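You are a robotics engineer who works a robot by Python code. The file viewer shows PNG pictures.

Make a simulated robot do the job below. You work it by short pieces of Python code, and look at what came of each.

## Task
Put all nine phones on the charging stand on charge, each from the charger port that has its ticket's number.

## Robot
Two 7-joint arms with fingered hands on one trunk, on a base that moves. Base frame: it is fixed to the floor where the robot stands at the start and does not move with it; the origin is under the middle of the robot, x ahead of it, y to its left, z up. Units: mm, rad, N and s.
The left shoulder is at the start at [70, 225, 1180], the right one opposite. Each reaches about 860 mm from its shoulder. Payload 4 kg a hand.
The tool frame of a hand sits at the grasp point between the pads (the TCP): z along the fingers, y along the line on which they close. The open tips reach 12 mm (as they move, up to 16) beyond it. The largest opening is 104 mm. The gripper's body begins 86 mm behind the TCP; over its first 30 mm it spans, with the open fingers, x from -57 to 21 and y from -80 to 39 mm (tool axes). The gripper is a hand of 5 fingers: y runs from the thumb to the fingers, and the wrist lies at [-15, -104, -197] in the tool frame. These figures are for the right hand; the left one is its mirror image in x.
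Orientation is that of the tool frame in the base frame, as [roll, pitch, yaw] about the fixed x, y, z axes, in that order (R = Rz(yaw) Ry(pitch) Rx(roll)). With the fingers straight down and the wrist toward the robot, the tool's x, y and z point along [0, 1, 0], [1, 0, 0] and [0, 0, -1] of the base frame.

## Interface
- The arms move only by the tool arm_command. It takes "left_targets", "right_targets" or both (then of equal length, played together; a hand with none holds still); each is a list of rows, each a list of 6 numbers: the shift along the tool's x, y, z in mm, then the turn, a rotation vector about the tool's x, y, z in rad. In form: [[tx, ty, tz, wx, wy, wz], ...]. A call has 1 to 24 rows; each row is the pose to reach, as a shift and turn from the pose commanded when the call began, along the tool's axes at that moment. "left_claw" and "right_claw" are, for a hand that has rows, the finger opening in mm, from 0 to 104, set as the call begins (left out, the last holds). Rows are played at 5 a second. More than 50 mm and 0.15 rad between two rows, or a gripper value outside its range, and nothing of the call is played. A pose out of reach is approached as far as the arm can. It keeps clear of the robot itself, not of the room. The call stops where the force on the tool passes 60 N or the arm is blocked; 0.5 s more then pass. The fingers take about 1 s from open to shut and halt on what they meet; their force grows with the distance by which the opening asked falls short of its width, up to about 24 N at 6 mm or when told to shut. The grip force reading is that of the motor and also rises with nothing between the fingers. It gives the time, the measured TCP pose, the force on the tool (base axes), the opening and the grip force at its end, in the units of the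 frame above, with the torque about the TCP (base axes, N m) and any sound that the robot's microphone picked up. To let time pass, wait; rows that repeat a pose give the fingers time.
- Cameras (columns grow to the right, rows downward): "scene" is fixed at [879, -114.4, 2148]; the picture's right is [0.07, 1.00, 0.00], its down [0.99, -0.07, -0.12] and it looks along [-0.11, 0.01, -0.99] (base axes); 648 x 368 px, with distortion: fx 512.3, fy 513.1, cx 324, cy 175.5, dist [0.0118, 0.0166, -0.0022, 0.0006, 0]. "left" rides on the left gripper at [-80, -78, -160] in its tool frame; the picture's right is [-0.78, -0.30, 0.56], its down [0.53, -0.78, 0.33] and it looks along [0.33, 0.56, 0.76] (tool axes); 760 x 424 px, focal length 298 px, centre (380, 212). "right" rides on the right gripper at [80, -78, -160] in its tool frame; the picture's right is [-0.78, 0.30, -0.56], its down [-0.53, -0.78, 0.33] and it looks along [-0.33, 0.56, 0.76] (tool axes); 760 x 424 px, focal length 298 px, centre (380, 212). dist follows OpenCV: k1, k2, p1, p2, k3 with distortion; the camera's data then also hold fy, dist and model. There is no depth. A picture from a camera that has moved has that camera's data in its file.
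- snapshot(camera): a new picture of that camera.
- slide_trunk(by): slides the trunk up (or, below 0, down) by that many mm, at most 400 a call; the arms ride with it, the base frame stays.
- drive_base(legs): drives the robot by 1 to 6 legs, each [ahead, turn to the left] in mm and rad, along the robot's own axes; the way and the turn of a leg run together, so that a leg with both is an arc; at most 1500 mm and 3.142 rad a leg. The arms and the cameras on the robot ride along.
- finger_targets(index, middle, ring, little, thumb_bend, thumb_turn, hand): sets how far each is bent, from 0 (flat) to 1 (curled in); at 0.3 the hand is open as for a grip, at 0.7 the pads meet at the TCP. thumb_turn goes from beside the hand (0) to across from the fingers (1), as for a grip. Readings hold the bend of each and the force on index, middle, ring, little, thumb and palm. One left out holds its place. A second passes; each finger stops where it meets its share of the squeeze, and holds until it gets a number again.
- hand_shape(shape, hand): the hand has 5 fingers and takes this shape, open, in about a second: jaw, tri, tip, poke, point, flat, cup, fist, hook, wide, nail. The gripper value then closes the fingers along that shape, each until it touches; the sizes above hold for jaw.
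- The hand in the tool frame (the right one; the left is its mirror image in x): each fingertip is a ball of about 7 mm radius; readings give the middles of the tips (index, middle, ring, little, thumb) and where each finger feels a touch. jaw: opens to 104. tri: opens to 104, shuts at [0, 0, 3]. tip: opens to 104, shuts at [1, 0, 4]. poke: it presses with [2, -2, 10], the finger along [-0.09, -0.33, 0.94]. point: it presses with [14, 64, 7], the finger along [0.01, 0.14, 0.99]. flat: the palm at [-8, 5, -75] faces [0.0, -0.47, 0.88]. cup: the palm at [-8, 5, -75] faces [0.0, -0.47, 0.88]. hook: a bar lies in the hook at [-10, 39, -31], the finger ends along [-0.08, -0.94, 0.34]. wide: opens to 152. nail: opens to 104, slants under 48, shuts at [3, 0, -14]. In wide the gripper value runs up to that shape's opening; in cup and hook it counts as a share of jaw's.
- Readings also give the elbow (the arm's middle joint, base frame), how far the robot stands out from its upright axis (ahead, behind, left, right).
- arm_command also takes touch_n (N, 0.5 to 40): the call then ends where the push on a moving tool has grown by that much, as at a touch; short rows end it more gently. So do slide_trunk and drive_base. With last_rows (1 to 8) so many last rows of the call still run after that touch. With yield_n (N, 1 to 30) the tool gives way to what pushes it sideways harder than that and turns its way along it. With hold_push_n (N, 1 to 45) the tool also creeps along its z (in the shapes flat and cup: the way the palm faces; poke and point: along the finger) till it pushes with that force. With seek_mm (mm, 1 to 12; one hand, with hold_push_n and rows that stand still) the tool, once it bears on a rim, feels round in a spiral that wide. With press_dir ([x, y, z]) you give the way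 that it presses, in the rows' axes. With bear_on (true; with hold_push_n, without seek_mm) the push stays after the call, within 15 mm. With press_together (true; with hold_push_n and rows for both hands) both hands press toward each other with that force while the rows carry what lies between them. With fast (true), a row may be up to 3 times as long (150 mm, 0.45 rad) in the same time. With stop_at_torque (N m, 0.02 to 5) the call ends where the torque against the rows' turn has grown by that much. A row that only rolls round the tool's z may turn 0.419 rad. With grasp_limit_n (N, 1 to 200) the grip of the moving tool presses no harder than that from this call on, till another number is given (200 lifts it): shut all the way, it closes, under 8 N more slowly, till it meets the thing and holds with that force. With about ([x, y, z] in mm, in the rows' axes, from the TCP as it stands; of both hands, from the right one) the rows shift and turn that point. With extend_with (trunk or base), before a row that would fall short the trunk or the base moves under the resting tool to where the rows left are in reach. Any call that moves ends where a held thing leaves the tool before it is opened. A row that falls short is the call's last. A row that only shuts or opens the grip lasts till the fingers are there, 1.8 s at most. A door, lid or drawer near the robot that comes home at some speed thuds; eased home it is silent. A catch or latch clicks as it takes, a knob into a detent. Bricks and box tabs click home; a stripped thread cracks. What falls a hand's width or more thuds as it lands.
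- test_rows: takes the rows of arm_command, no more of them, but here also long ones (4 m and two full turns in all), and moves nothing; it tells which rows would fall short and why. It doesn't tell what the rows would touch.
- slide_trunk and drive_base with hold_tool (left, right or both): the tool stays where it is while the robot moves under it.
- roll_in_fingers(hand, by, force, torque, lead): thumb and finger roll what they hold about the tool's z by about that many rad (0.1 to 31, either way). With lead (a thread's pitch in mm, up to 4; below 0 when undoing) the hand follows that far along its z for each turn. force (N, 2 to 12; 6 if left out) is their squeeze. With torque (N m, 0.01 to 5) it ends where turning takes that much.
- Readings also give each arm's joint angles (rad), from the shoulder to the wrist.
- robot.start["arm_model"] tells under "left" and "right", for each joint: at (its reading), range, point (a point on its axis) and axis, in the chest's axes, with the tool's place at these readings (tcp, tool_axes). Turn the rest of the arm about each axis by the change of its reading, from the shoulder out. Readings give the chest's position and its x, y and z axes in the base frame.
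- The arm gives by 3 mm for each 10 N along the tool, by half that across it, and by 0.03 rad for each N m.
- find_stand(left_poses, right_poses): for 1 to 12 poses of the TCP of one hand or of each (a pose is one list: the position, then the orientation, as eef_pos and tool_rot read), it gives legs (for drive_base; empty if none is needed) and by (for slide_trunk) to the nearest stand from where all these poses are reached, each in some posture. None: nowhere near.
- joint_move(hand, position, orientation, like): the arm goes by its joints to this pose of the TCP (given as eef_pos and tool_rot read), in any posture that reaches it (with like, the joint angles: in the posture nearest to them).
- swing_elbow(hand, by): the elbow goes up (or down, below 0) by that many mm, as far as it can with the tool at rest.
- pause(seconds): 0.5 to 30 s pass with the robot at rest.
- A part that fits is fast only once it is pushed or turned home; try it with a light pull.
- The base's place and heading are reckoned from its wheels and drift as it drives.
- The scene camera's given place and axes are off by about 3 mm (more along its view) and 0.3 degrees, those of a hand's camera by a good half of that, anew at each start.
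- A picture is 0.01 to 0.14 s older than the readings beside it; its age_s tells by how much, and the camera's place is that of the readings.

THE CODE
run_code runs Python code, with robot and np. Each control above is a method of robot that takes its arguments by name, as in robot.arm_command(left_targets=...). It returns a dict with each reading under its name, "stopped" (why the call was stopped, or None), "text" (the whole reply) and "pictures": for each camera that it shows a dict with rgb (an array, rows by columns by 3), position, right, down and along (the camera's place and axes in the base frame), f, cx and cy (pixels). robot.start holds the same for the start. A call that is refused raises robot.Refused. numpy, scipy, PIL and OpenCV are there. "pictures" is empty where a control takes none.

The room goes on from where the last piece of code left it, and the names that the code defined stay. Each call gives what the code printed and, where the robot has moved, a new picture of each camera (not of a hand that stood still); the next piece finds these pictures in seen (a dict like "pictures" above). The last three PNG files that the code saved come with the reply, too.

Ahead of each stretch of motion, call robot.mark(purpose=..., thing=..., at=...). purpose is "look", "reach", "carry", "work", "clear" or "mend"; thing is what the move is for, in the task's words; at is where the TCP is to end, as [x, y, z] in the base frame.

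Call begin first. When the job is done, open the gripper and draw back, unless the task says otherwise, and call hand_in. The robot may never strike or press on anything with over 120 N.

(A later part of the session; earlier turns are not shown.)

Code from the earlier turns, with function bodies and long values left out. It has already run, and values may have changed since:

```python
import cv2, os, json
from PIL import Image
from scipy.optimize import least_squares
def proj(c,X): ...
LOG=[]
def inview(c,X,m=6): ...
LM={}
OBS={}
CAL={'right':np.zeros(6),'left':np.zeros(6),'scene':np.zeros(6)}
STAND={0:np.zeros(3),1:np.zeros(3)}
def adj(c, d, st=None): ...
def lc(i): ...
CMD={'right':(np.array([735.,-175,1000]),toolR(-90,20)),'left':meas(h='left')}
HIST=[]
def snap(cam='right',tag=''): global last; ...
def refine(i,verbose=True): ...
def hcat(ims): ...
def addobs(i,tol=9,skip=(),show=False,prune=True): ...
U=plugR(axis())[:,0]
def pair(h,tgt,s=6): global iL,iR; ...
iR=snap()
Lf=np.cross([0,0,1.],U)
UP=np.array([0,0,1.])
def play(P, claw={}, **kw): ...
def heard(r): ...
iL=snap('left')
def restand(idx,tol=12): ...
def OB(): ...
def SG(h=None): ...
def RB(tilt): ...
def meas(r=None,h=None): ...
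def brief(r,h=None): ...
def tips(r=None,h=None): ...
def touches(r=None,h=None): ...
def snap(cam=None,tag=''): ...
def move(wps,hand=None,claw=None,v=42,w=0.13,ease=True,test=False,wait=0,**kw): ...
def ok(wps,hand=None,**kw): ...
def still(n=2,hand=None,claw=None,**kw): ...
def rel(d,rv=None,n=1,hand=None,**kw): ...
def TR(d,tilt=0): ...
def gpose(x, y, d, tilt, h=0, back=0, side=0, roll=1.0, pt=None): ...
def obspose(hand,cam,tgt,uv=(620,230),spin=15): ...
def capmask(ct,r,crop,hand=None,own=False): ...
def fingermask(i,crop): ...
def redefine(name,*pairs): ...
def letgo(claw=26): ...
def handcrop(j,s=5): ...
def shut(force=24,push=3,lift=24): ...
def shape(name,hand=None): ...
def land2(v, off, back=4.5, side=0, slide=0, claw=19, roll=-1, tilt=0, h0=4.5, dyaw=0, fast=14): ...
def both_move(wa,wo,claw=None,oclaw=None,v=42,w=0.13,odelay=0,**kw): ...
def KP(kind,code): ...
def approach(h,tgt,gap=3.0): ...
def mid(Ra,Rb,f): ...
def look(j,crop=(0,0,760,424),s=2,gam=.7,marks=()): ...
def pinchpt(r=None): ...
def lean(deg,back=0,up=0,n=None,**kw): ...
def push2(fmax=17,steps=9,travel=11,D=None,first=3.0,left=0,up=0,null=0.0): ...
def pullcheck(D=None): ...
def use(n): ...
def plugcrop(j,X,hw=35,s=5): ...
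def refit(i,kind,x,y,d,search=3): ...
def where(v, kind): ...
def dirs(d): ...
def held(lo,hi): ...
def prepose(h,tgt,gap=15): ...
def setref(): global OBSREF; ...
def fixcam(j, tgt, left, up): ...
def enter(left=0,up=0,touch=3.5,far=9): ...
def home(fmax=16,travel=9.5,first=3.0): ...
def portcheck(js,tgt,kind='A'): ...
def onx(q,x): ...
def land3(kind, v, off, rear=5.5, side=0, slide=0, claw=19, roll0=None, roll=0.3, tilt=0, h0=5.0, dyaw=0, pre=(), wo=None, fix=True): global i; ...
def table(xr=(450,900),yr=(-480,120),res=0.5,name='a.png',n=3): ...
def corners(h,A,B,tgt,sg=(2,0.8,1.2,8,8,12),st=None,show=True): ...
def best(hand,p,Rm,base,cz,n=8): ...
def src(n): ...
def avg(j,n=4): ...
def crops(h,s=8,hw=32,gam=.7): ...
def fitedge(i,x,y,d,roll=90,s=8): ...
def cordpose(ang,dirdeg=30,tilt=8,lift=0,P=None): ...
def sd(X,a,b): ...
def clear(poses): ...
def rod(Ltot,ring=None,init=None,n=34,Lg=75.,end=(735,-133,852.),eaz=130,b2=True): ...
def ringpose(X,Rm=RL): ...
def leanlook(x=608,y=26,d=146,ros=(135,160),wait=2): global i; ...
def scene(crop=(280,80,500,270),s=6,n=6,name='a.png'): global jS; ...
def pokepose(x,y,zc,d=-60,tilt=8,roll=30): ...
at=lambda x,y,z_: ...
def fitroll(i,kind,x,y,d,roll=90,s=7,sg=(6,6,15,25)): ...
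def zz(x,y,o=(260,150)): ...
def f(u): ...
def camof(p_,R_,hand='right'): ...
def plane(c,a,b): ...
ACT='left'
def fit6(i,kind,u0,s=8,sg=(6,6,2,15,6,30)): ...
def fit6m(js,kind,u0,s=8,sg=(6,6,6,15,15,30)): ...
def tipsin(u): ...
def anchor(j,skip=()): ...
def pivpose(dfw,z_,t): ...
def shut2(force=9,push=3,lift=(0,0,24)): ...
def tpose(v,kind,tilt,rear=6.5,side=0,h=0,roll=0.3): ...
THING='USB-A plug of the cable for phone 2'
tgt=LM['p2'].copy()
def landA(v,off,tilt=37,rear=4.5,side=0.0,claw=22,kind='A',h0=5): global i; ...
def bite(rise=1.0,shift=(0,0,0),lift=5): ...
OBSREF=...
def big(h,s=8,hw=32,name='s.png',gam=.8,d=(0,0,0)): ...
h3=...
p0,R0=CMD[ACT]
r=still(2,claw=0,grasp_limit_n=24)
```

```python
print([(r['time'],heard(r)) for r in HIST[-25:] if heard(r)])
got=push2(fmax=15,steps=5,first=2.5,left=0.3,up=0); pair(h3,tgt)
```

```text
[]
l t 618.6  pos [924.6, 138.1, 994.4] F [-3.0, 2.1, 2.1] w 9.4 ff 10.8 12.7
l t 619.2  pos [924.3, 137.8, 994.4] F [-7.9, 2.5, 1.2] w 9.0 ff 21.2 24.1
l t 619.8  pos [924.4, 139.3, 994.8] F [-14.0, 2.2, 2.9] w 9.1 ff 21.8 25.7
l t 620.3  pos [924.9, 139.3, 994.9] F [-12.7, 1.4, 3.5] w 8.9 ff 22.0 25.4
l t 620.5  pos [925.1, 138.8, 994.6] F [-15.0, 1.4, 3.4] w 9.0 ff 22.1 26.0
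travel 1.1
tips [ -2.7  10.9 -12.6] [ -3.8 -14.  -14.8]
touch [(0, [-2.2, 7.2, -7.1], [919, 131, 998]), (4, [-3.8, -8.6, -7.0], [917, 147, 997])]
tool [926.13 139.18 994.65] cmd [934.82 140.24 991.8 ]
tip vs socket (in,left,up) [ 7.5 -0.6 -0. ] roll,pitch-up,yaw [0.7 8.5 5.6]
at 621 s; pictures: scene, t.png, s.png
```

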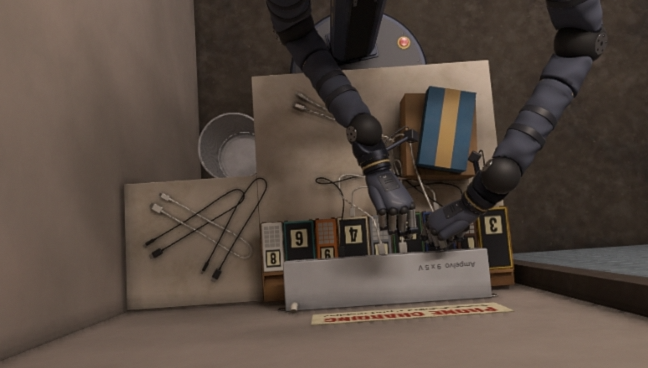

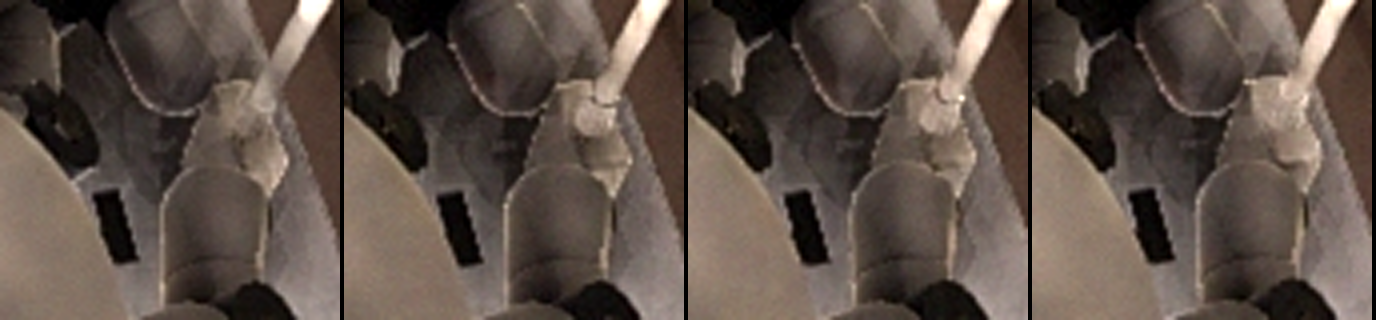

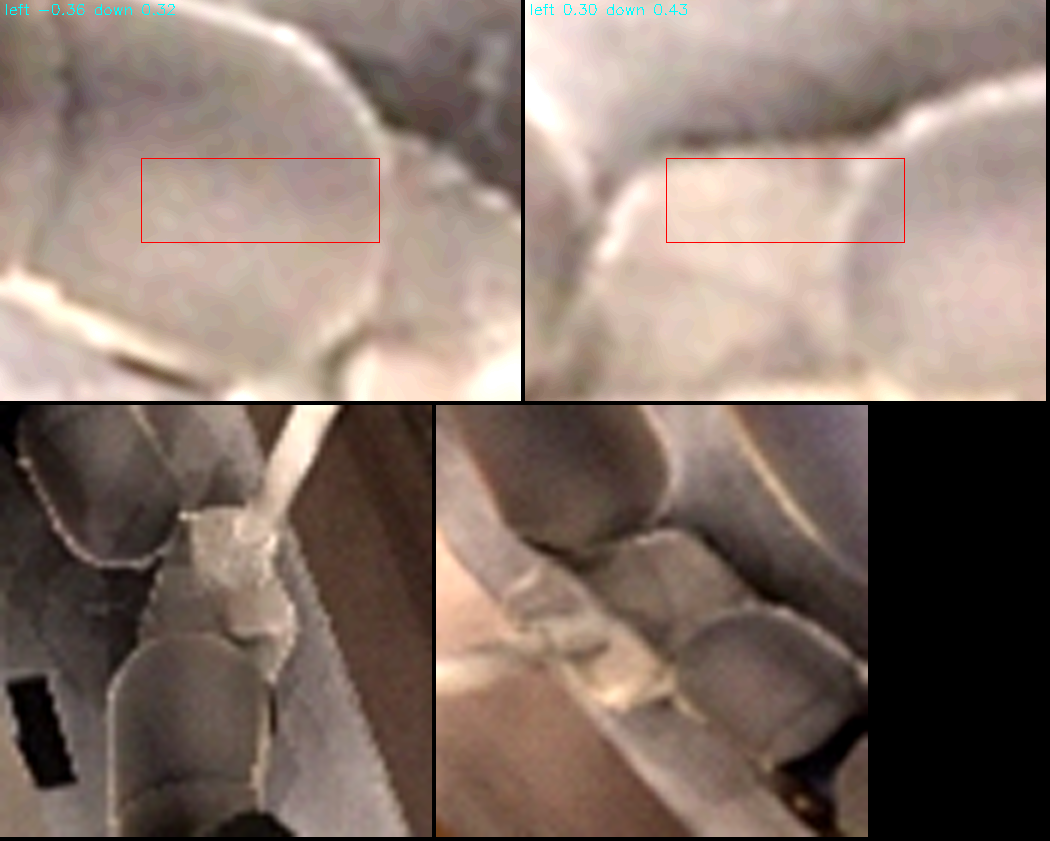

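```python
r=rel(0.7*UP+0.3*Lf); print(heard(r))
if not heard(r): r=rel(0.7*UP+0.6*U); print(heard(r))
tips(); touches()
```

```text
l t 621.0  pos [925.4, 138.9, 995.1] F [-15.0, 1.8, 2.4] w 9.0 ff 22.5 25.5
[]
l t 621.3  pos [926.3, 137.9, 995.5] F [-15.0, 2.2, 1.3] w 9.0 ff 22.0 25.7
[]
tips [ -2.7  10.9 -12.6] [ -3.8 -14.  -14.8]
touch [(0, [-1.9, 7.1, -6.5], [921, 130, 999]), (4, [-4.0, -9.2, -8.3], [917, 146, 999])]
at 621 s; pictures: scene
```

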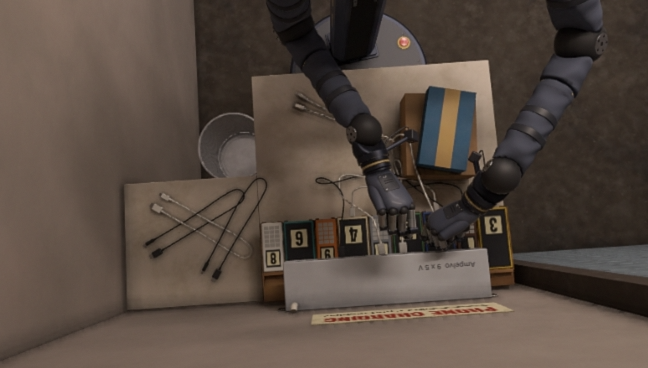

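```python
def anchor(j,skip=(),box=None):
    # the observer stands still: carry the reference pose over and correct it by the picture's shift on static texture
    e,ref=LOG[j],LOG[OBSREF]
    if not(e['cam']==ref['cam'] and np.linalg.norm(e['c']['position']-ref['c']['position'])<6):
        print('no anchor'); addobs(j); refine(j,False); return
    c=adj(ref['c'],ref['pn']); c['rgb']=e['c']['rgb']; e['c']=c; e['pn']=np.zeros(6)
    for k in [k for k in OBS if k[0]==j]: OBS.pop(k)
    g=lambda a:cv2.GaussianBlur(np.log(a.astype(np.float32).mean(2)+8),(0,0),0.8)
    A,B=g(ref['c']['rgb']),g(c['rgb']); c0=lc(OBSREF); X=[];Uv=[]
    cand=[LM[n]+[0,0,21] for n in LM if n[0]=='p']+[LM[n] for n in LM if n[0] in'ts']
    for Xw in cand:
        if not inview(c0,Xw,17): continue
        u=proj(c0,Xw); x,y=u.round().astype(int); T=A[y-11:y+12,x-11:x+12]; S=B[y-16:y+17,x-16:x+17]
        if S.shape!=(33,33) or T.std()<0.12: continue
        m=cv2.matchTemplate(S,T,cv2.TM_CCOEFF_NORMED); iy,ix=np.unravel_index(m.argmax(),m.shape)
        if m.max()<0.93 or not(0<iy<10 and 0<ix<10): continue
        cx_,cy_=m[iy,ix-1]-2*m[iy,ix]+m[iy,ix+1],m[iy-1,ix]-2*m[iy,ix]+m[iy+1,ix]
        if max(cx_,cy_)>-0.012: continue
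        X.append(Xw); Uv.append(u+[ix-5-.5*(m[iy,ix+1]-m[iy,ix-1])/cx_,iy-5-.5*(m[iy+1,ix]-m[iy-1,ix])/cy_])
    if not X: print('anchor: nothing tracked'); return
    f=lambda x:np.r_[(np.atleast_2d(proj(adj(c,CAL[e['cam']]+x,STAND[e['stand']]),np.array(X)))-np.array(Uv)).ravel()/.15,x/np.array([.8]*3+[.0013]*3)]
    r=least_squares(f,np.zeros(6),loss='soft_l1',f_scale=2,x_scale=[1,1,1,.002,.002,.002]); e['pn']=r.x; e['anch']=(len(X),r.x[:3].round(1))
pair(h3,tgt); print(LOG[iL].get('anch'))
Image.fromarray(hcat([portcheck([iL],LM[n],'A') for n in ('p2','p4','p5')])).save('a.png')
```

```text
tool [926.78 139.42 995.4 ] cmd [935.42 140.54 993.2 ]
tip vs socket (in,left,up) [ 8.2 -0.4  0.7] roll,pitch-up,yaw [0.7 8.6 5.6]
(3, array([ 1.4, -1.1, -1.9]))
at 621 s; pictures: s.png, a.png
```

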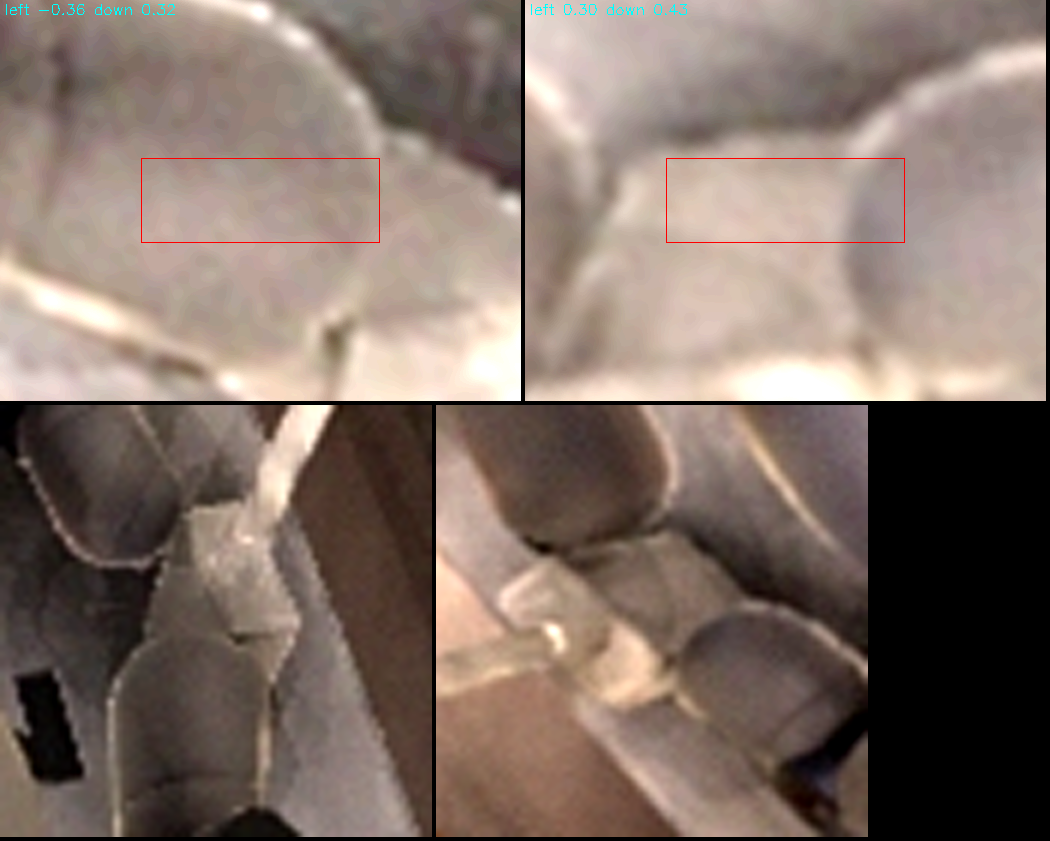

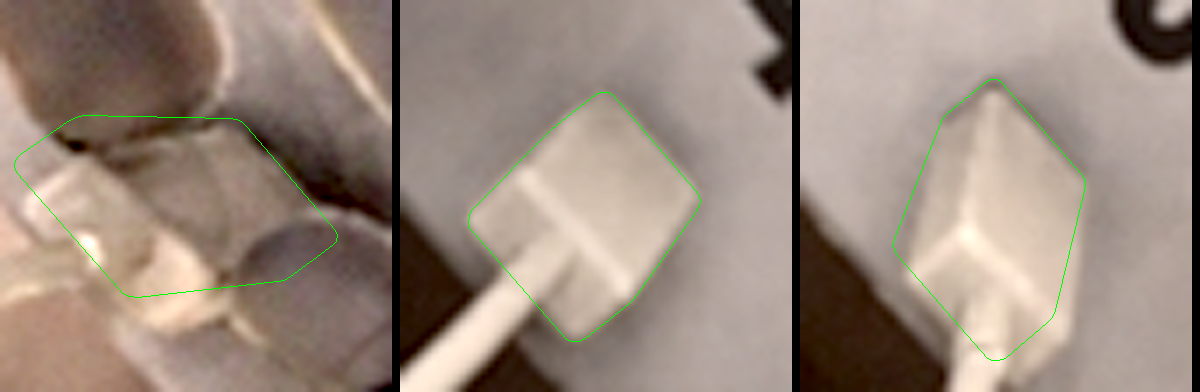

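```python
for k in range(3):
    r=rel(1.2*Lf+0.1*UP)
    if heard(r): print(heard(r)); break
tips(); touches(); pair(h3,tgt)
Image.fromarray(hcat([portcheck([iL],LM[n],'A') for n in ('p2','p4')]+[portcheck([iR],tgt,'A')])).save('s.png')
```

```text
l t 622.0  pos [927.1, 139.7, 996.7] F [-11.4, 0.1, 2.7] w 9.7 ff 24.1 26.9
l t 622.3  pos [927.2, 140.1, 996.9] F [-11.5, -2.4, 2.1] w 9.7 ff 24.7 23.9
l t 622.7  pos [927.0, 138.6, 994.8] F [-13.0, -2.2, 2.4] w 9.8 ff 26.2 24.8
tips [ -3.8  10.7 -14.1] [ -3.8 -14.  -14.8]
touch [(0, [-2.9, 6.0, -7.7], [920, 132, 998]), (4, [-5.0, -10.0, -7.0], [918, 148, 996])]
tool [928.73 140.71 996.29] cmd [935.44 144.14 993.5 ]
tip vs socket (in,left,up) [10.1  0.9  1.6] roll,pitch-up,yaw [0.5 8.6 5.6]
at 623 s; pictures: scene, s.png
```

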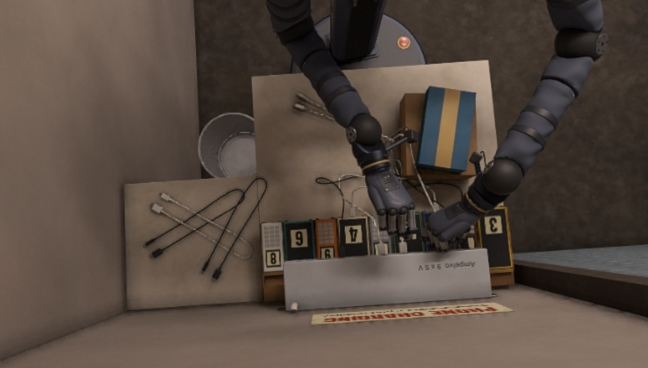

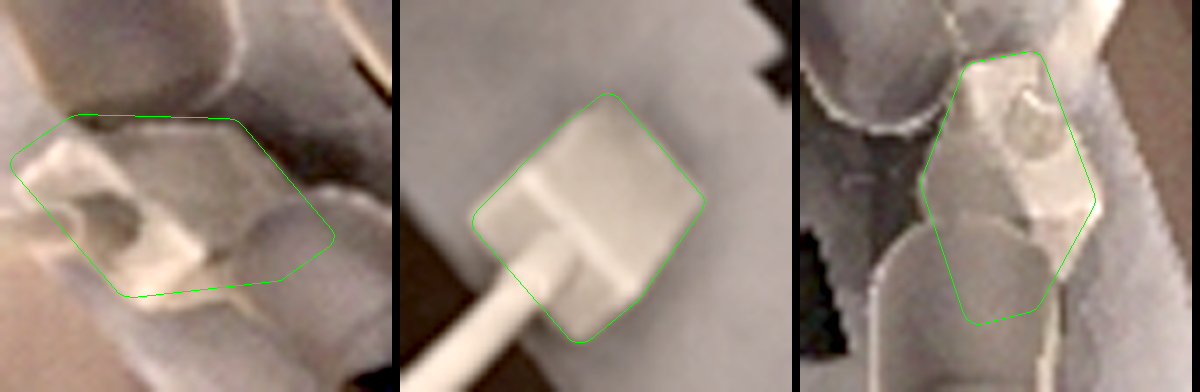

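```python
got=push2(fmax=17,steps=4,first=1.2,left=0,up=0.8); pair(h3,tgt)
Image.fromarray(hcat([portcheck([iL],LM[n],'A') for n in ('p2','p4')]+[portcheck([iR],tgt,'A')])).save('s.png')
```

```text
l t 623.1  pos [927.4, 138.9, 995.3] F [-12.1, -2.0, 1.7] w 9.7 ff 25.4 24.0
l t 623.7  pos [929.4, 139.8, 997.3] F [-16.4, -0.5, 2.2] w 10.0 ff 26.8 27.1
l t 624.4  pos [931.5, 140.8, 997.3] F [-14.5, -0.1, 1.7] w 10.0 ff 25.8 25.8
l t 625.0  pos [933.9, 141.0, 998.1] F [-13.4, -0.1, 3.6] w 10.0 ff 23.8 23.3
travel 6.9
tips [ -4.4  11.  -14.5] [ -4.3 -14.8 -14.4]
touch [(0, [-5.5, 5.2, -7.8], [925, 135, 1000]), (4, [-7.2, -10.7, -6.8], [923, 151, 998])]
tool [934.82 141.05 998.12] cmd [941.21 144.11 994.3 ]
tip vs socket (in,left,up) [16.2  1.3  3.5] roll,pitch-up,yaw [0.6 8.6 5.5]
at 625 s; pictures: scene, left, t.png, s.png
```

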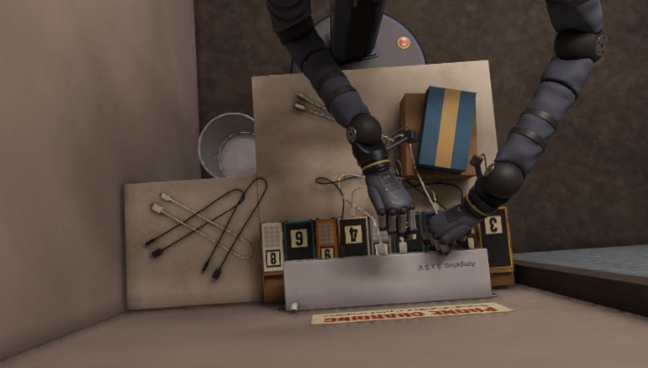

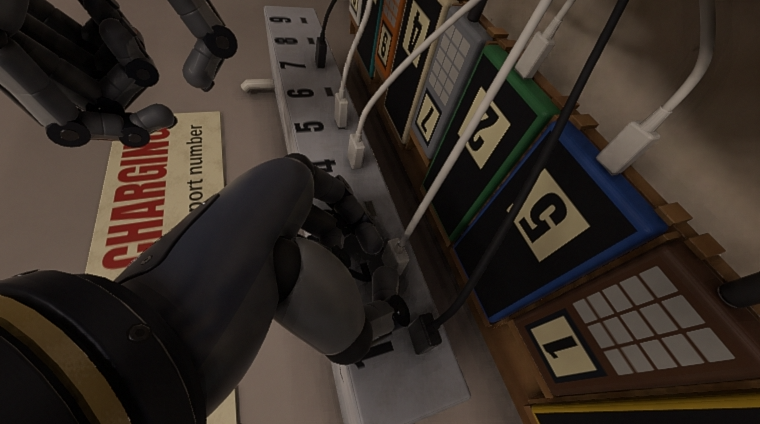

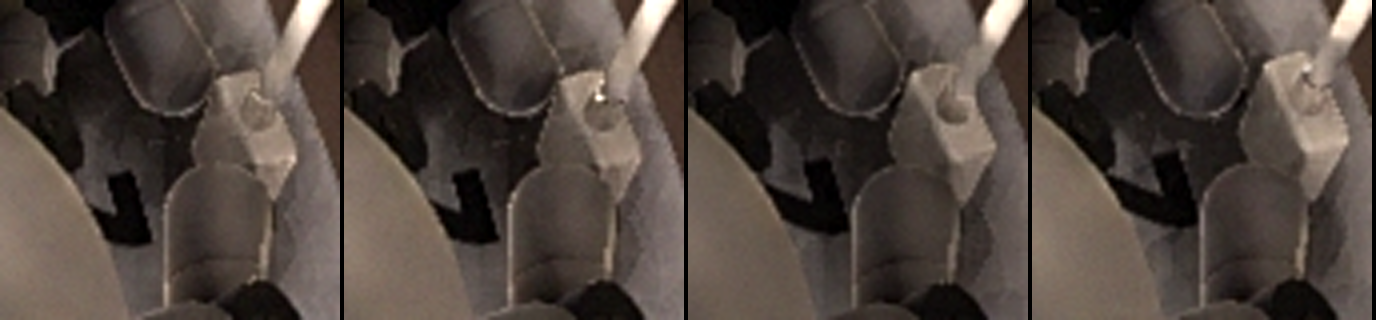

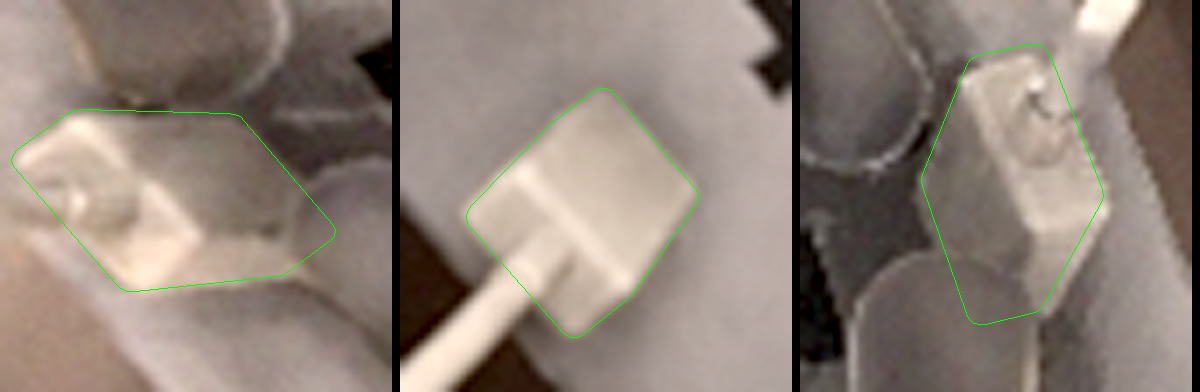

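```python
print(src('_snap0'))
ks=list(range(len(LOG))) if isinstance(LOG,list) else list(LOG)
print([(i,LOG[i]['r'].get('time'),heard(LOG[i]['r'])) for i in ks if 'r' in LOG[i] and 'text' in LOG[i]['r'] and heard(LOG[i]['r'])])
print([(r['time'],heard(r)) for r in HIST if heard(r)])
print(last['text'])
```

```text
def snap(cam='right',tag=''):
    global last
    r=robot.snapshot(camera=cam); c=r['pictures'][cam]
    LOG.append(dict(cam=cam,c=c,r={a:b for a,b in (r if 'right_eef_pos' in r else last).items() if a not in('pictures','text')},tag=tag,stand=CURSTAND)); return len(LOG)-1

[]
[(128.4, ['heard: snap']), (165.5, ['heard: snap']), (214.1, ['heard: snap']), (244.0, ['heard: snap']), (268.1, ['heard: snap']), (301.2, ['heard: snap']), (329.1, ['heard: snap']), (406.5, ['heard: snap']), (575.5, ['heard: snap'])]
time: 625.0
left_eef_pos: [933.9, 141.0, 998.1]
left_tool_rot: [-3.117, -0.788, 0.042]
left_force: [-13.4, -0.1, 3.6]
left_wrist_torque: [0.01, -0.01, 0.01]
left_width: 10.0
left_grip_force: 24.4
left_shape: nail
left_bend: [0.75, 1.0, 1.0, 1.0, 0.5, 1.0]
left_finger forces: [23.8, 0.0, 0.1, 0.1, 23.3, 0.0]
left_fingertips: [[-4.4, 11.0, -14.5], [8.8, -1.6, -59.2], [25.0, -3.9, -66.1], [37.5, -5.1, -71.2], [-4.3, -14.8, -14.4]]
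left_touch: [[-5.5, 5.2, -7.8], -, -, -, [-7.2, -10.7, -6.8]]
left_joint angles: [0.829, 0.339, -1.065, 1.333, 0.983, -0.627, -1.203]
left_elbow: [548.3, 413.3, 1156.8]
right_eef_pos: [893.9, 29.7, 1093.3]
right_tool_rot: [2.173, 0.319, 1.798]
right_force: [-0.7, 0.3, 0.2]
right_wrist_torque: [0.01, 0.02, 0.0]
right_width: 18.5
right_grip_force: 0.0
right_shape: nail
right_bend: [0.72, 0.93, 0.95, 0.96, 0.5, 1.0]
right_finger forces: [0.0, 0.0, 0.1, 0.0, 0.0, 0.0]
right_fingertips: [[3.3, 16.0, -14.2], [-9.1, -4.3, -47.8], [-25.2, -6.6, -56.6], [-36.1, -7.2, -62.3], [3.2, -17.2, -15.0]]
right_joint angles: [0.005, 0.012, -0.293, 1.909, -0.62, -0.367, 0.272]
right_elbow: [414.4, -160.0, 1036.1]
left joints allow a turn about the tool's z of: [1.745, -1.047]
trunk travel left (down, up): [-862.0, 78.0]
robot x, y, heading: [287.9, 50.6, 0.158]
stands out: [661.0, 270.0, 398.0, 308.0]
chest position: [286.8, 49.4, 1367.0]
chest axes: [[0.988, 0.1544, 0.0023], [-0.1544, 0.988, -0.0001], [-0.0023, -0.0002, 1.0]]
at 625 s; pictures: none, as the robot has not moved
```

```python
r=robot.snapshot(camera='left'); print(r['text'][:700]); print([k for k in r])
for i,r in enumerate(HIST):
    if heard(r) and r['time'] in (165.5,244.0,329.1,406.5,575.5,301.2,268.1):
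        print('---')
        for q in HIST[i-3:i+2]:
            hd='left' if abs(q['left_force'][0])>abs(q['right_force'][0]) else 'right'
            print(q['time'],hd,q[hd+'_eef_pos'],q[hd+'_force'],heard(q))
```

```text
taken
['stopped', 'text', 'taken', 'pictures']
---
163.8 right [827.0, 13.3, 895.3] [-1.4, -0.2, -0.2] []
164.3 right [827.7, 12.6, 895.0] [-4.9, 0.8, 0.5] []
164.8 right [828.6, 13.7, 895.8] [-10.1, 0.8, -0.3] []
165.5 right [832.8, 11.7, 894.9] [-7.4, 1.4, 0.1] ['heard: snap']
166.9 right [829.7, 11.7, 894.7] [3.1, 0.0, 0.4] []
---
242.4 right [923.0, 50.0, 987.4] [-5.0, 1.3, -2.0] []
242.8 right [923.4, 51.1, 989.0] [-7.5, 1.4, -4.0] []
243.3 right [923.7, 51.1, 989.1] [-11.0, 0.8, -2.1] []
244.0 right [927.7, 51.2, 989.7] [-10.6, 1.2, -1.6] ['heard: snap']
244.9 left [896.3, 163.3, 1099.9] [-0.3, 0.0, 0.7] []
---
266.0 right [921.0, -88.5, 987.9] [-14.2, -0.3, -0.1] []
267.0 right [924.7, -87.2, 990.6] [-5.7, -0.9, -1.2] []
267.5 right [924.8, -87.1, 990.6] [-9.1, -1.1, -2.5] []
268.1 right [926.4, -86.6, 990.5] [-9.8, -0.2, -0.8] ['heard: snap']
268.9 right [926.8, -86.5, 990.9] [-11.6, -0.3, -1.2] []
---
299.6 right [825.7, 219.4, 896.2] [-4.5, -0.2, -0.5] []
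300.1 right [827.2, 219.9, 894.9] [-8.7, 0.5, 0.5] []
300.7 right [829.6, 221.1, 896.6] [-11.2, 0.0, -0.1] []
301.2 right [832.4, 220.0, 895.7] [-8.0, -0.6, -0.9] ['heard: snap']
302.1 right [832.1, 219.0, 897.1] [2.9, 2.0, 0.1] []
---
327.1 right [920.6, 6.1, 991.4] [-6.6, -2.3, -0.5] []
327.7 right [922.9, 5.4, 991.8] [-8.1, -3.4, -0.6] []
328.6 right [923.6, 4.3, 992.8] [-11.5, -3.0, -0.2] []
329.1 right [927.6, 5.0, 992.0] [-8.8, -2.7, 1.7] ['heard: snap']
330.6 right [925.5, 4.5, 991.7] [2.2, -1.6, 0.0] []
---
404.8 right [829.2, 155.6, 898.0] [-6.9, 0.5, 0.7] []
405.3 right [831.6, 157.1, 896.8] [-8.1, 0.1, 0.5] []
405.9 right [832.7, 156.2, 898.7] [-8.8, -0.3, 1.3] []
406.5 right [835.3, 156.9, 897.9] [-9.1, -0.5, 0.4] ['heard: snap']
408.2 right [832.9, 154.7, 898.4] [3.0, -0.8, -0.2] []
---
574.1 left [930.2, 185.7, 987.0] [-9.1, -1.7, 0.5] []
574.6 left [930.5, 185.6, 986.8] [-13.4, 0.5, 1.0] []
575.0 left [930.6, 185.7, 986.8] [-12.8, -1.3, -0.4] []
575.5 left [932.3, 185.0, 986.8] [-12.9, -0.4, 0.2] ['heard: snap']
576.9 left [931.6, 186.9, 988.6] [1.4, -1.1, -1.7] []
at 625 s; pictures: none, as the robot has not moved
```

```python
p0,R0=CMD[ACT]
r=play({ACT:[(np.array([937.5,143.5,995]),R0),(np.array([934,143,995.5]),R0)]})
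r=play({ACT:[(np.array([933.5,143,995.5]),R0),(np.array([930,143,994]),R0),(np.array([927.8,143,989]),R0),(np.array([927.5,143,985.3]),R0)]},{ACT:20}); touches(); print(heard(r))
r=still(3,claw=0,grasp_limit_n=24); tips(); touches(); print(heard(r)); pair(h3,tgt)
Image.fromarray(hcat([portcheck([iL],LM[n],'A') for n in ('p2','p4')]+[portcheck([iR],tgt,'A')])).save('s.png')
```

```text
l t 625.6  pos [933.1, 140.1, 998.3] F [-1.8, -1.2, 1.1] w 9.2 ff 20.8 19.2
l t 627.5  pos [927.6, 142.3, 989.0] F [0.7, 0.7, 1.2] w 19.9 ff 0.0 1.5
touch [(4, [-5.2, -38.1, -13.0], [912, 179, 995])]
[]
l t 629.2  pos [926.1, 141.5, 988.5] F [-0.9, -1.6, 0.0] w 11.5 ff 18.8 17.0
tips [ -3.4  13.  -13.5] [ -1.5 -13.9 -16.4]
touch [(0, [1.8, 7.3, -8.0], [922, 134, 995]), (4, [0.4, -7.7, -11.6], [918, 149, 997])]
[]
tool [926.92 141.92 987.86] cmd [927.5 143.  985.3]
tip vs socket (in,left,up) [ 8.3  2.2 -6.8] roll,pitch-up,yaw [0.6 8.7 5.7]
at 629 s; pictures: scene, left, s.png
```

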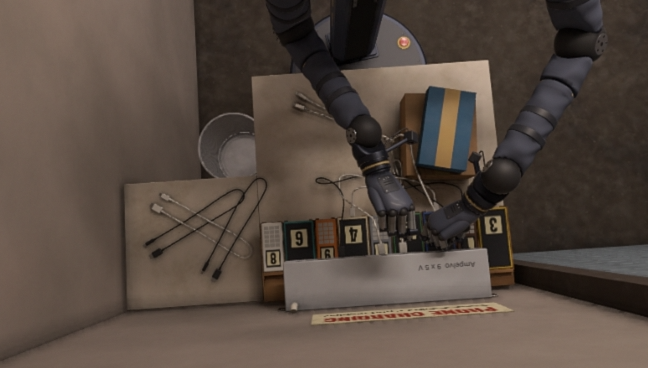

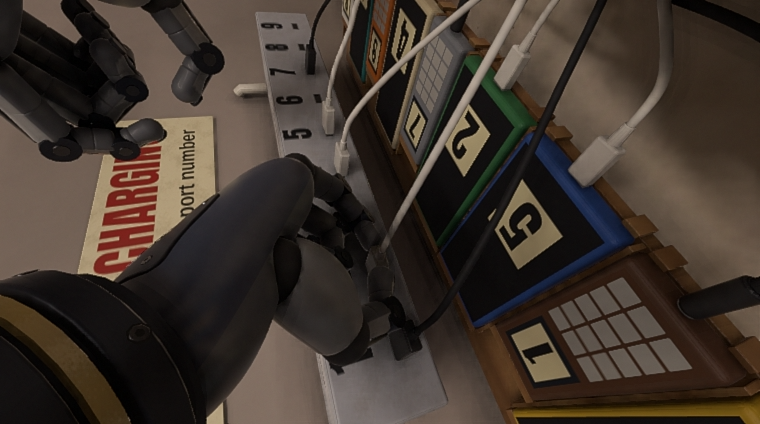

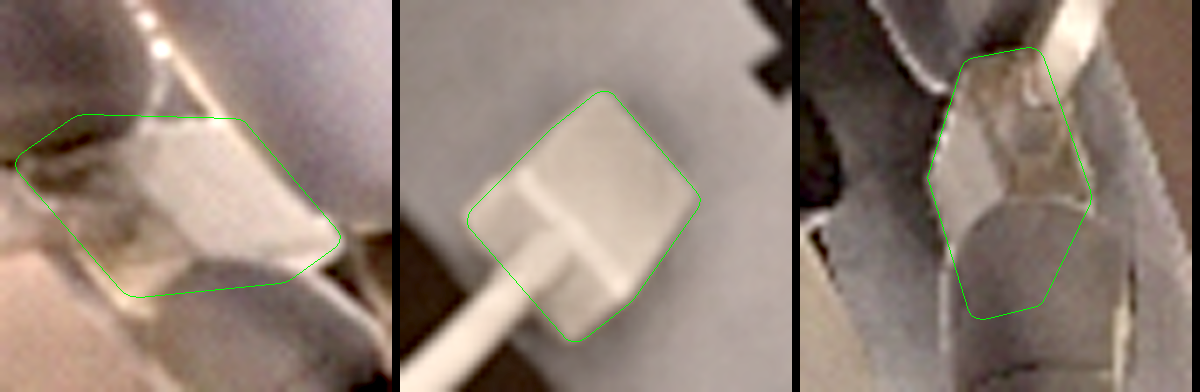

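```python
got=push2(fmax=18,steps=5,first=3.0,left=0,up=0.3); pair(h3,tgt)
Image.fromarray(hcat([portcheck([iL],LM[n],'A') for n in ('p2','p4')]+[portcheck([iR],tgt,'A')])).save('s.png')
```

```text
l t 629.9  pos [926.4, 141.3, 988.6] F [-5.4, -1.3, 0.3] w 12.2 ff 21.8 21.6
l t 630.4  pos [927.4, 140.3, 987.1] F [-8.2, -1.0, 0.1] w 12.3 ff 22.3 23.0
l t 630.8  pos [927.9, 140.7, 988.5] F [-13.1, 0.1, 1.7] w 12.8 ff 23.6 26.0
l t 631.3  pos [930.0, 140.7, 987.8] F [-15.8, -0.5, 2.8] w 13.3 ff 24.2 27.3
l t 631.6  pos [930.2, 140.6, 987.9] F [-16.8, 0.3, 2.3] w 13.4 ff 24.8 28.0
travel 4.1
tips [ -2.8  13.  -15.4] [ -5.1 -14.5 -16.1]
touch [(0, [1.2, 6.8, -9.7], [925, 133, 995]), (4, [-1.9, -9.0, -11.8], [920, 149, 995])]
tool [930.13 141.36 988.3 ] cmd [939.34 142.93 985.6 ]
tip vs socket (in,left,up) [11.5  1.6 -6.3] roll,pitch-up,yaw [0.7 8.6 5.5]
at 632 s; pictures: scene, right, left, t.png, s.png
```

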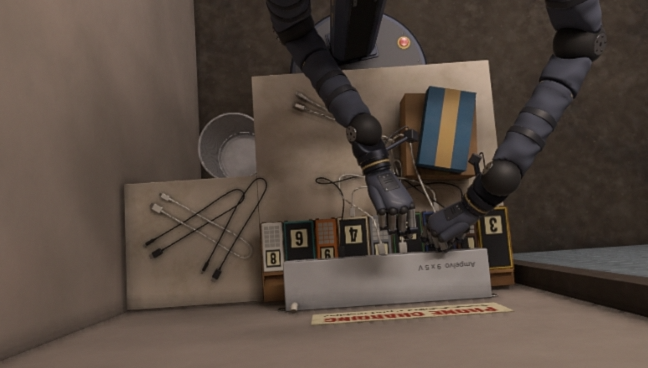

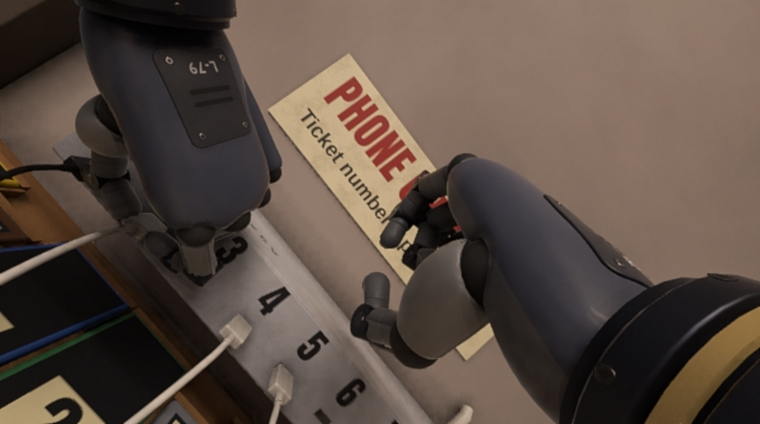

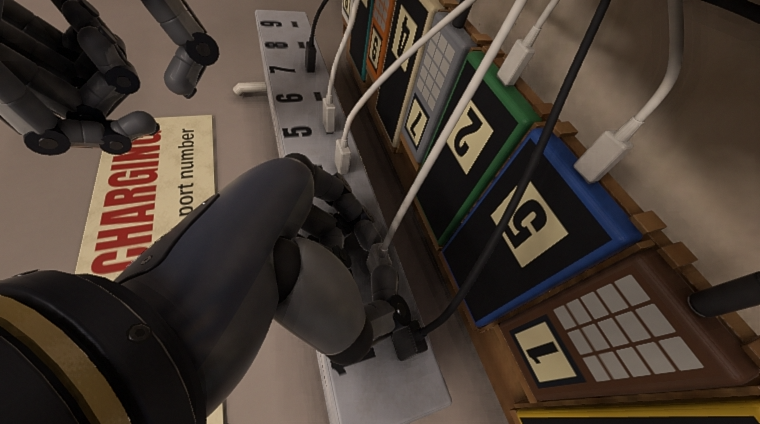

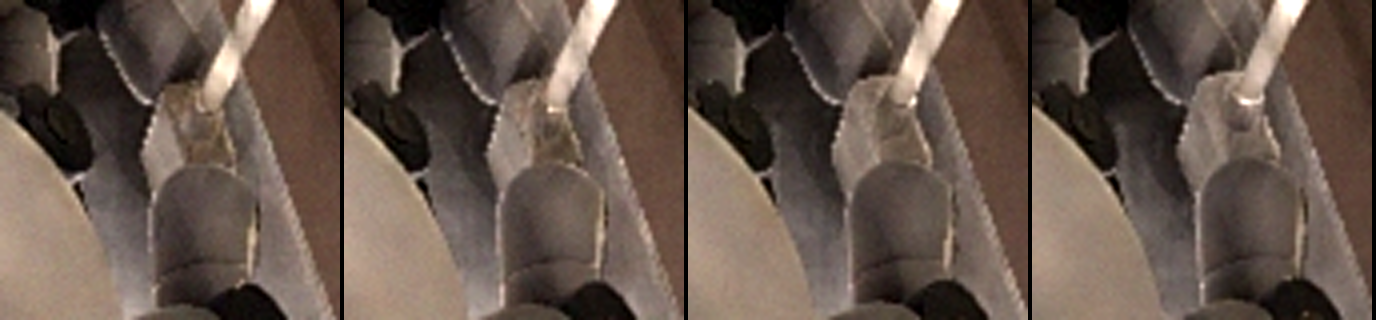

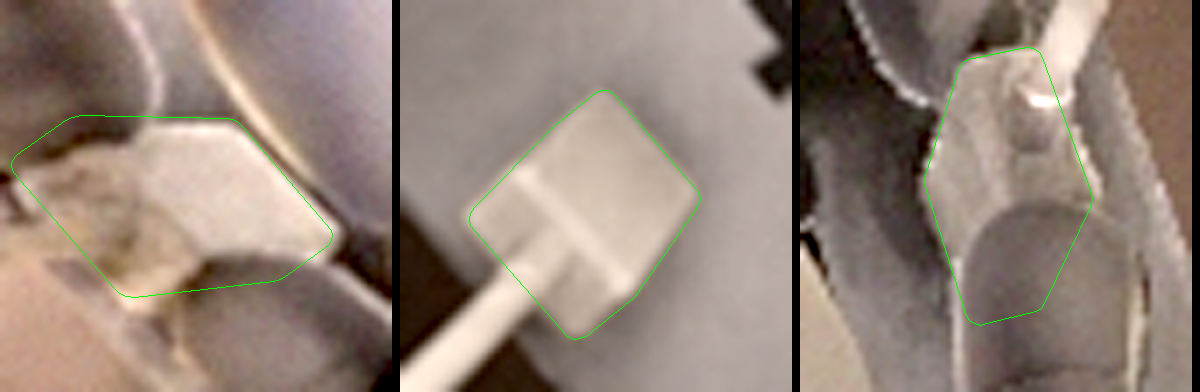

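```python
x0=meas()[0]
robot.mark(purpose='work',thing='light pull: '+THING,at=[925,142,988])
r=rel(-8*U+0.4*Lf+0.3*UP,n=3); print(heard(r)); tips()
r=rel(-3.2*U); print(heard(r)); tips()
r=rel(-1.6*U); print(heard(r)); tips(); touches(); pair(h3,tgt)
Image.fromarray(hcat([portcheck([iL],LM[n],'A') for n in ('p2','p4')]+[portcheck([iR],tgt,'A')])).save('s.png')
```

```text
l t 632.6  pos [929.7, 140.9, 988.1] F [-3.3, -1.0, 1.0] w 13.1 ff 21.2 21.1
[]
tips [ -2.8  13.  -15.4] [ -4.1 -14.5 -16.3]
l t 633.1  pos [928.2, 141.8, 989.1] F [0.5, -1.9, 1.5] w 12.4 ff 19.6 18.4
[]
tips [ -3.2  13.6 -13.5] [ -3.  -13.2 -15.9]
l t 633.8  pos [927.4, 141.6, 988.3] F [2.2, -2.4, 0.7] w 12.5 ff 19.0 17.9
[]
tips [ -3.2  13.6 -13.5] [ -1.7 -13.9 -16. ]
touch [(0, [1.1, 8.5, -9.8], [922, 133, 996]), (4, [-0.6, -8.2, -11.6], [918, 149, 996])]
tool [928.33 142.33 987.48] cmd [926.54 143.41 985.9 ]
tip vs socket (in,left,up) [ 9.7  2.6 -7.1] roll,pitch-up,yaw [0.5 8.8 5.8]
at 634 s; pictures: scene, right, s.png
```

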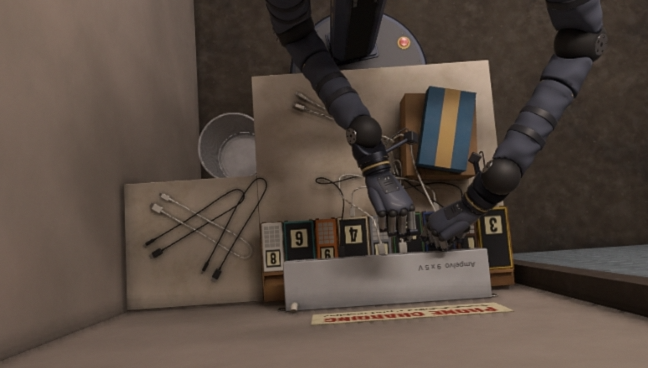

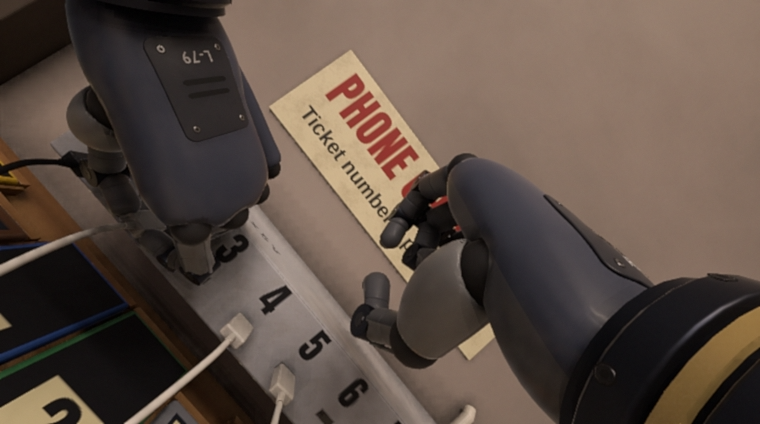

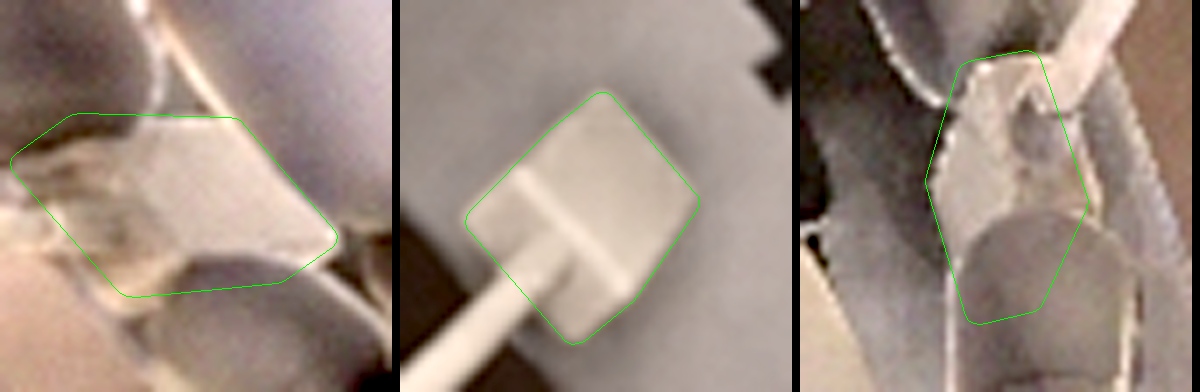

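```python
r=rel(-1.5*U-1.0*Lf+0.7*UP); print(heard(r)); tips()
if r['left_force'][0]>2.5: r=rel(-1.8*U); print(heard(r)); tips()
touches(); pair(h3,tgt)
Image.fromarray(hcat([portcheck([iL],LM[n],'A') for n in ('p2','p4')]+[portcheck([iR],tgt,'A')])).save('s.png')
```

```text
l t 634.3  pos [926.3, 141.4, 988.0] F [3.0, -1.1, -1.0] w 11.6 ff 17.6 16.2
[]
tips [ -3.2  13.6 -13.5] [ -2.  -13.9 -14.7]
l t 634.8  pos [924.6, 140.7, 986.5] F [5.4, -0.6, 0.2] w 11.7 ff 18.8 17.8
[]
tips [ -3.2  13.6 -13.5] [ -1.5 -12.9 -14.5]
touch [(0, [0.1, 8.4, -9.0], [919, 132, 993]), (4, [-0.4, -7.4, -12.6], [915, 147, 995])]
tool [926.08 142.02 987.72] cmd [923.24 142.42 986.6 ]
tip vs socket (in,left,up) [ 7.5  2.3 -6.9] roll,pitch-up,yaw [0.5 8.8 5.8]
at 635 s; pictures: scene, s.png
```

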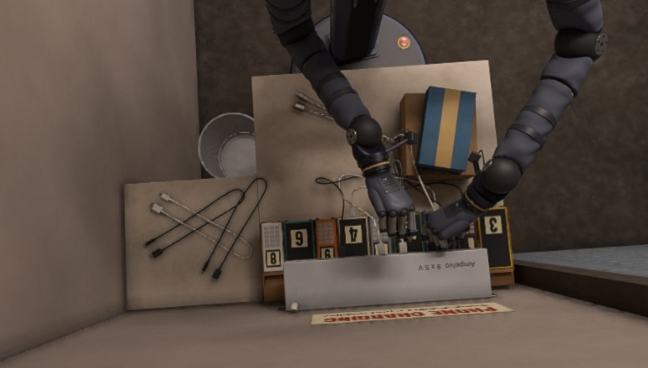

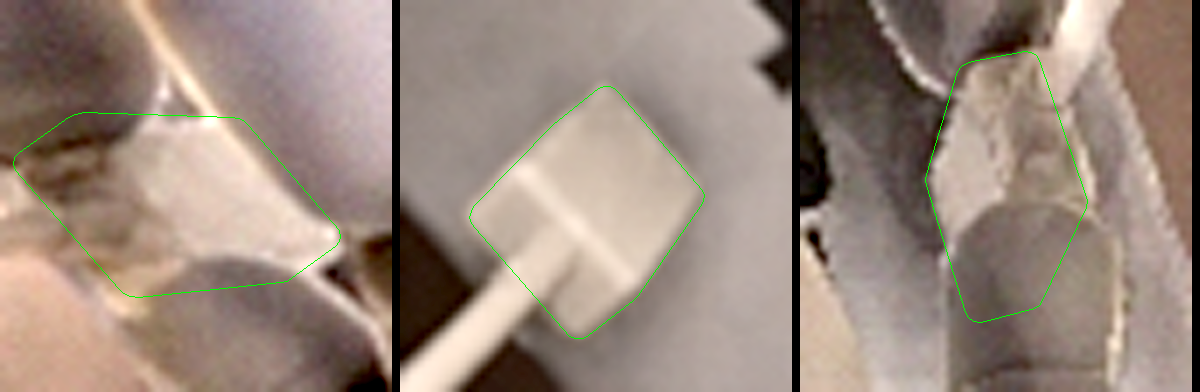

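```python
robot.mark(purpose='mend',thing=THING,at=[920,142,988])
x0=meas()[0]; PICS=[snap()]
for k in range(5):
    r=rel(-2.2*U); PICS.append(snap()); print(heard(r)) if heard(r) else None
    if (x0-meas()[0])@U>4.0 or r['left_force'][0]>13: break
tips(); touches(); pair(h3,tgt)
Image.fromarray(hcat([portcheck([iL],LM[n],'A') for n in ('p2','p4')]+[portcheck([iR],tgt,'A')])).save('s.png')
```

```text
l t 635.2  pos [924.2, 142.9, 987.3] F [5.0, -1.1, 0.4] w 10.1 ff 19.7 18.5
l t 635.9  pos [921.3, 141.5, 988.3] F [8.2, -1.4, 0.4] w 9.4 ff 19.4 17.6
l t 636.5  pos [922.0, 140.4, 987.0] F [10.6, -2.1, 0.4] w 9.3 ff 19.2 16.8
l t 637.1  pos [919.4, 141.5, 989.1] F [11.4, -2.4, 0.0] w 9.1 ff 19.2 16.6
tips [ -4.1  12.1 -12.7] [ -0.2 -12.9 -15.5]
touch [(0, [-1.5, 8.0, -10.7], [911, 133, 995]), (4, [-0.4, -8.2, -14.9], [908, 149, 999])]
tool [920.92 142.31 987.71] cmd [914.44 142.48 986.6 ]
tip vs socket (in,left,up) [ 2.3  2.5 -6.9] roll,pitch-up,yaw [0.5 8.7 5.8]
at 637 s; pictures: scene, left, s.png
```

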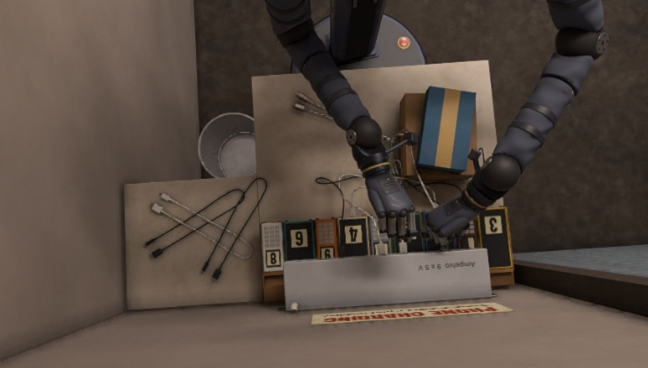

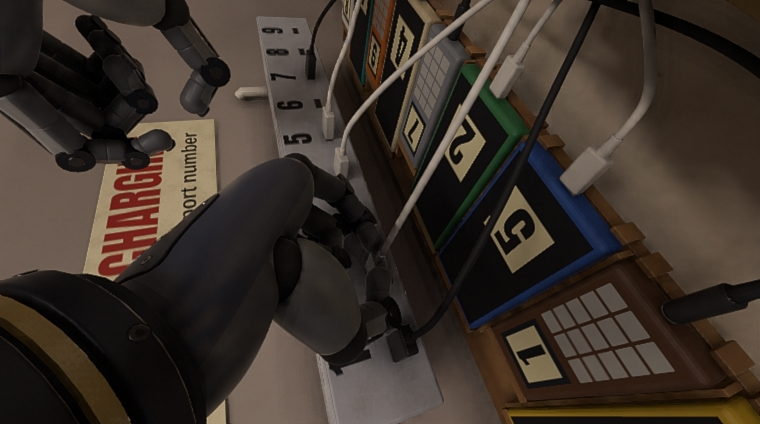

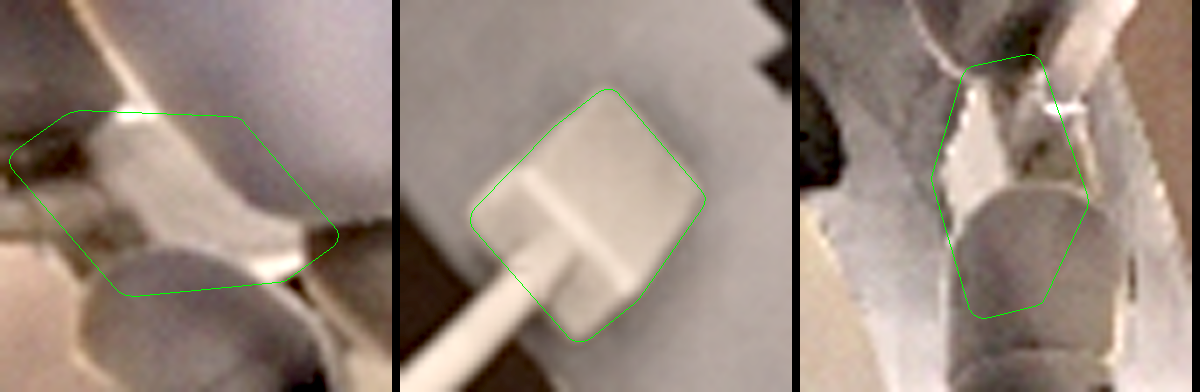

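```python
robot.mark(purpose='work',thing=THING,at=[928,142,988])
r=rel(9*U-0.5*Lf+0.3*UP,n=3); print(heard(r))
got=push2(fmax=17,steps=7,first=4.0,travel=11); pair(h3,tgt)
Image.fromarray(hcat([portcheck([iL],LM[n],'A') for n in ('p2','p4')]+[portcheck([iR],tgt,'A')])).save('s.png')
```

```text
l t 638.2  pos [921.8, 138.8, 989.4] F [-1.1, -1.4, -0.4] w 10.2 ff 23.0 21.2
[]
l t 638.7  pos [922.8, 139.3, 988.4] F [-5.8, -2.7, 0.1] w 10.3 ff 23.4 22.2
l t 639.1  pos [923.7, 139.5, 989.4] F [-8.3, -2.0, 1.2] w 10.4 ff 24.3 23.1
l t 639.8  pos [925.4, 140.2, 988.3] F [-11.6, -1.4, 1.2] w 10.8 ff 25.1 24.0
l t 640.3  pos [927.7, 140.2, 988.8] F [-11.3, 0.2, 1.6] w 10.9 ff 23.5 24.0
l t 640.8  pos [926.0, 139.6, 987.6] F [-14.7, 0.3, 1.4] w 10.6 ff 24.2 26.0
l t 641.3  pos [928.9, 140.7, 989.4] F [-18.1, 1.3, 1.2] w 11.0 ff 24.3 27.0
travel 7.1
tips [ -4.5  11.4 -14.6] [ -4.3 -13.3 -14.1]
touch [(0, [-2.1, 6.9, -11.7], [920, 133, 996]), (4, [-3.5, -8.8, -12.9], [917, 149, 996])]
tool [929.58 141.14 988.86] cmd [939.12 141.83 986.9 ]
tip vs socket (in,left,up) [11.   1.4 -5.8] roll,pitch-up,yaw [0.6 8.7 5.6]
at 641 s; pictures: scene, right, left, t.png, s.png
```

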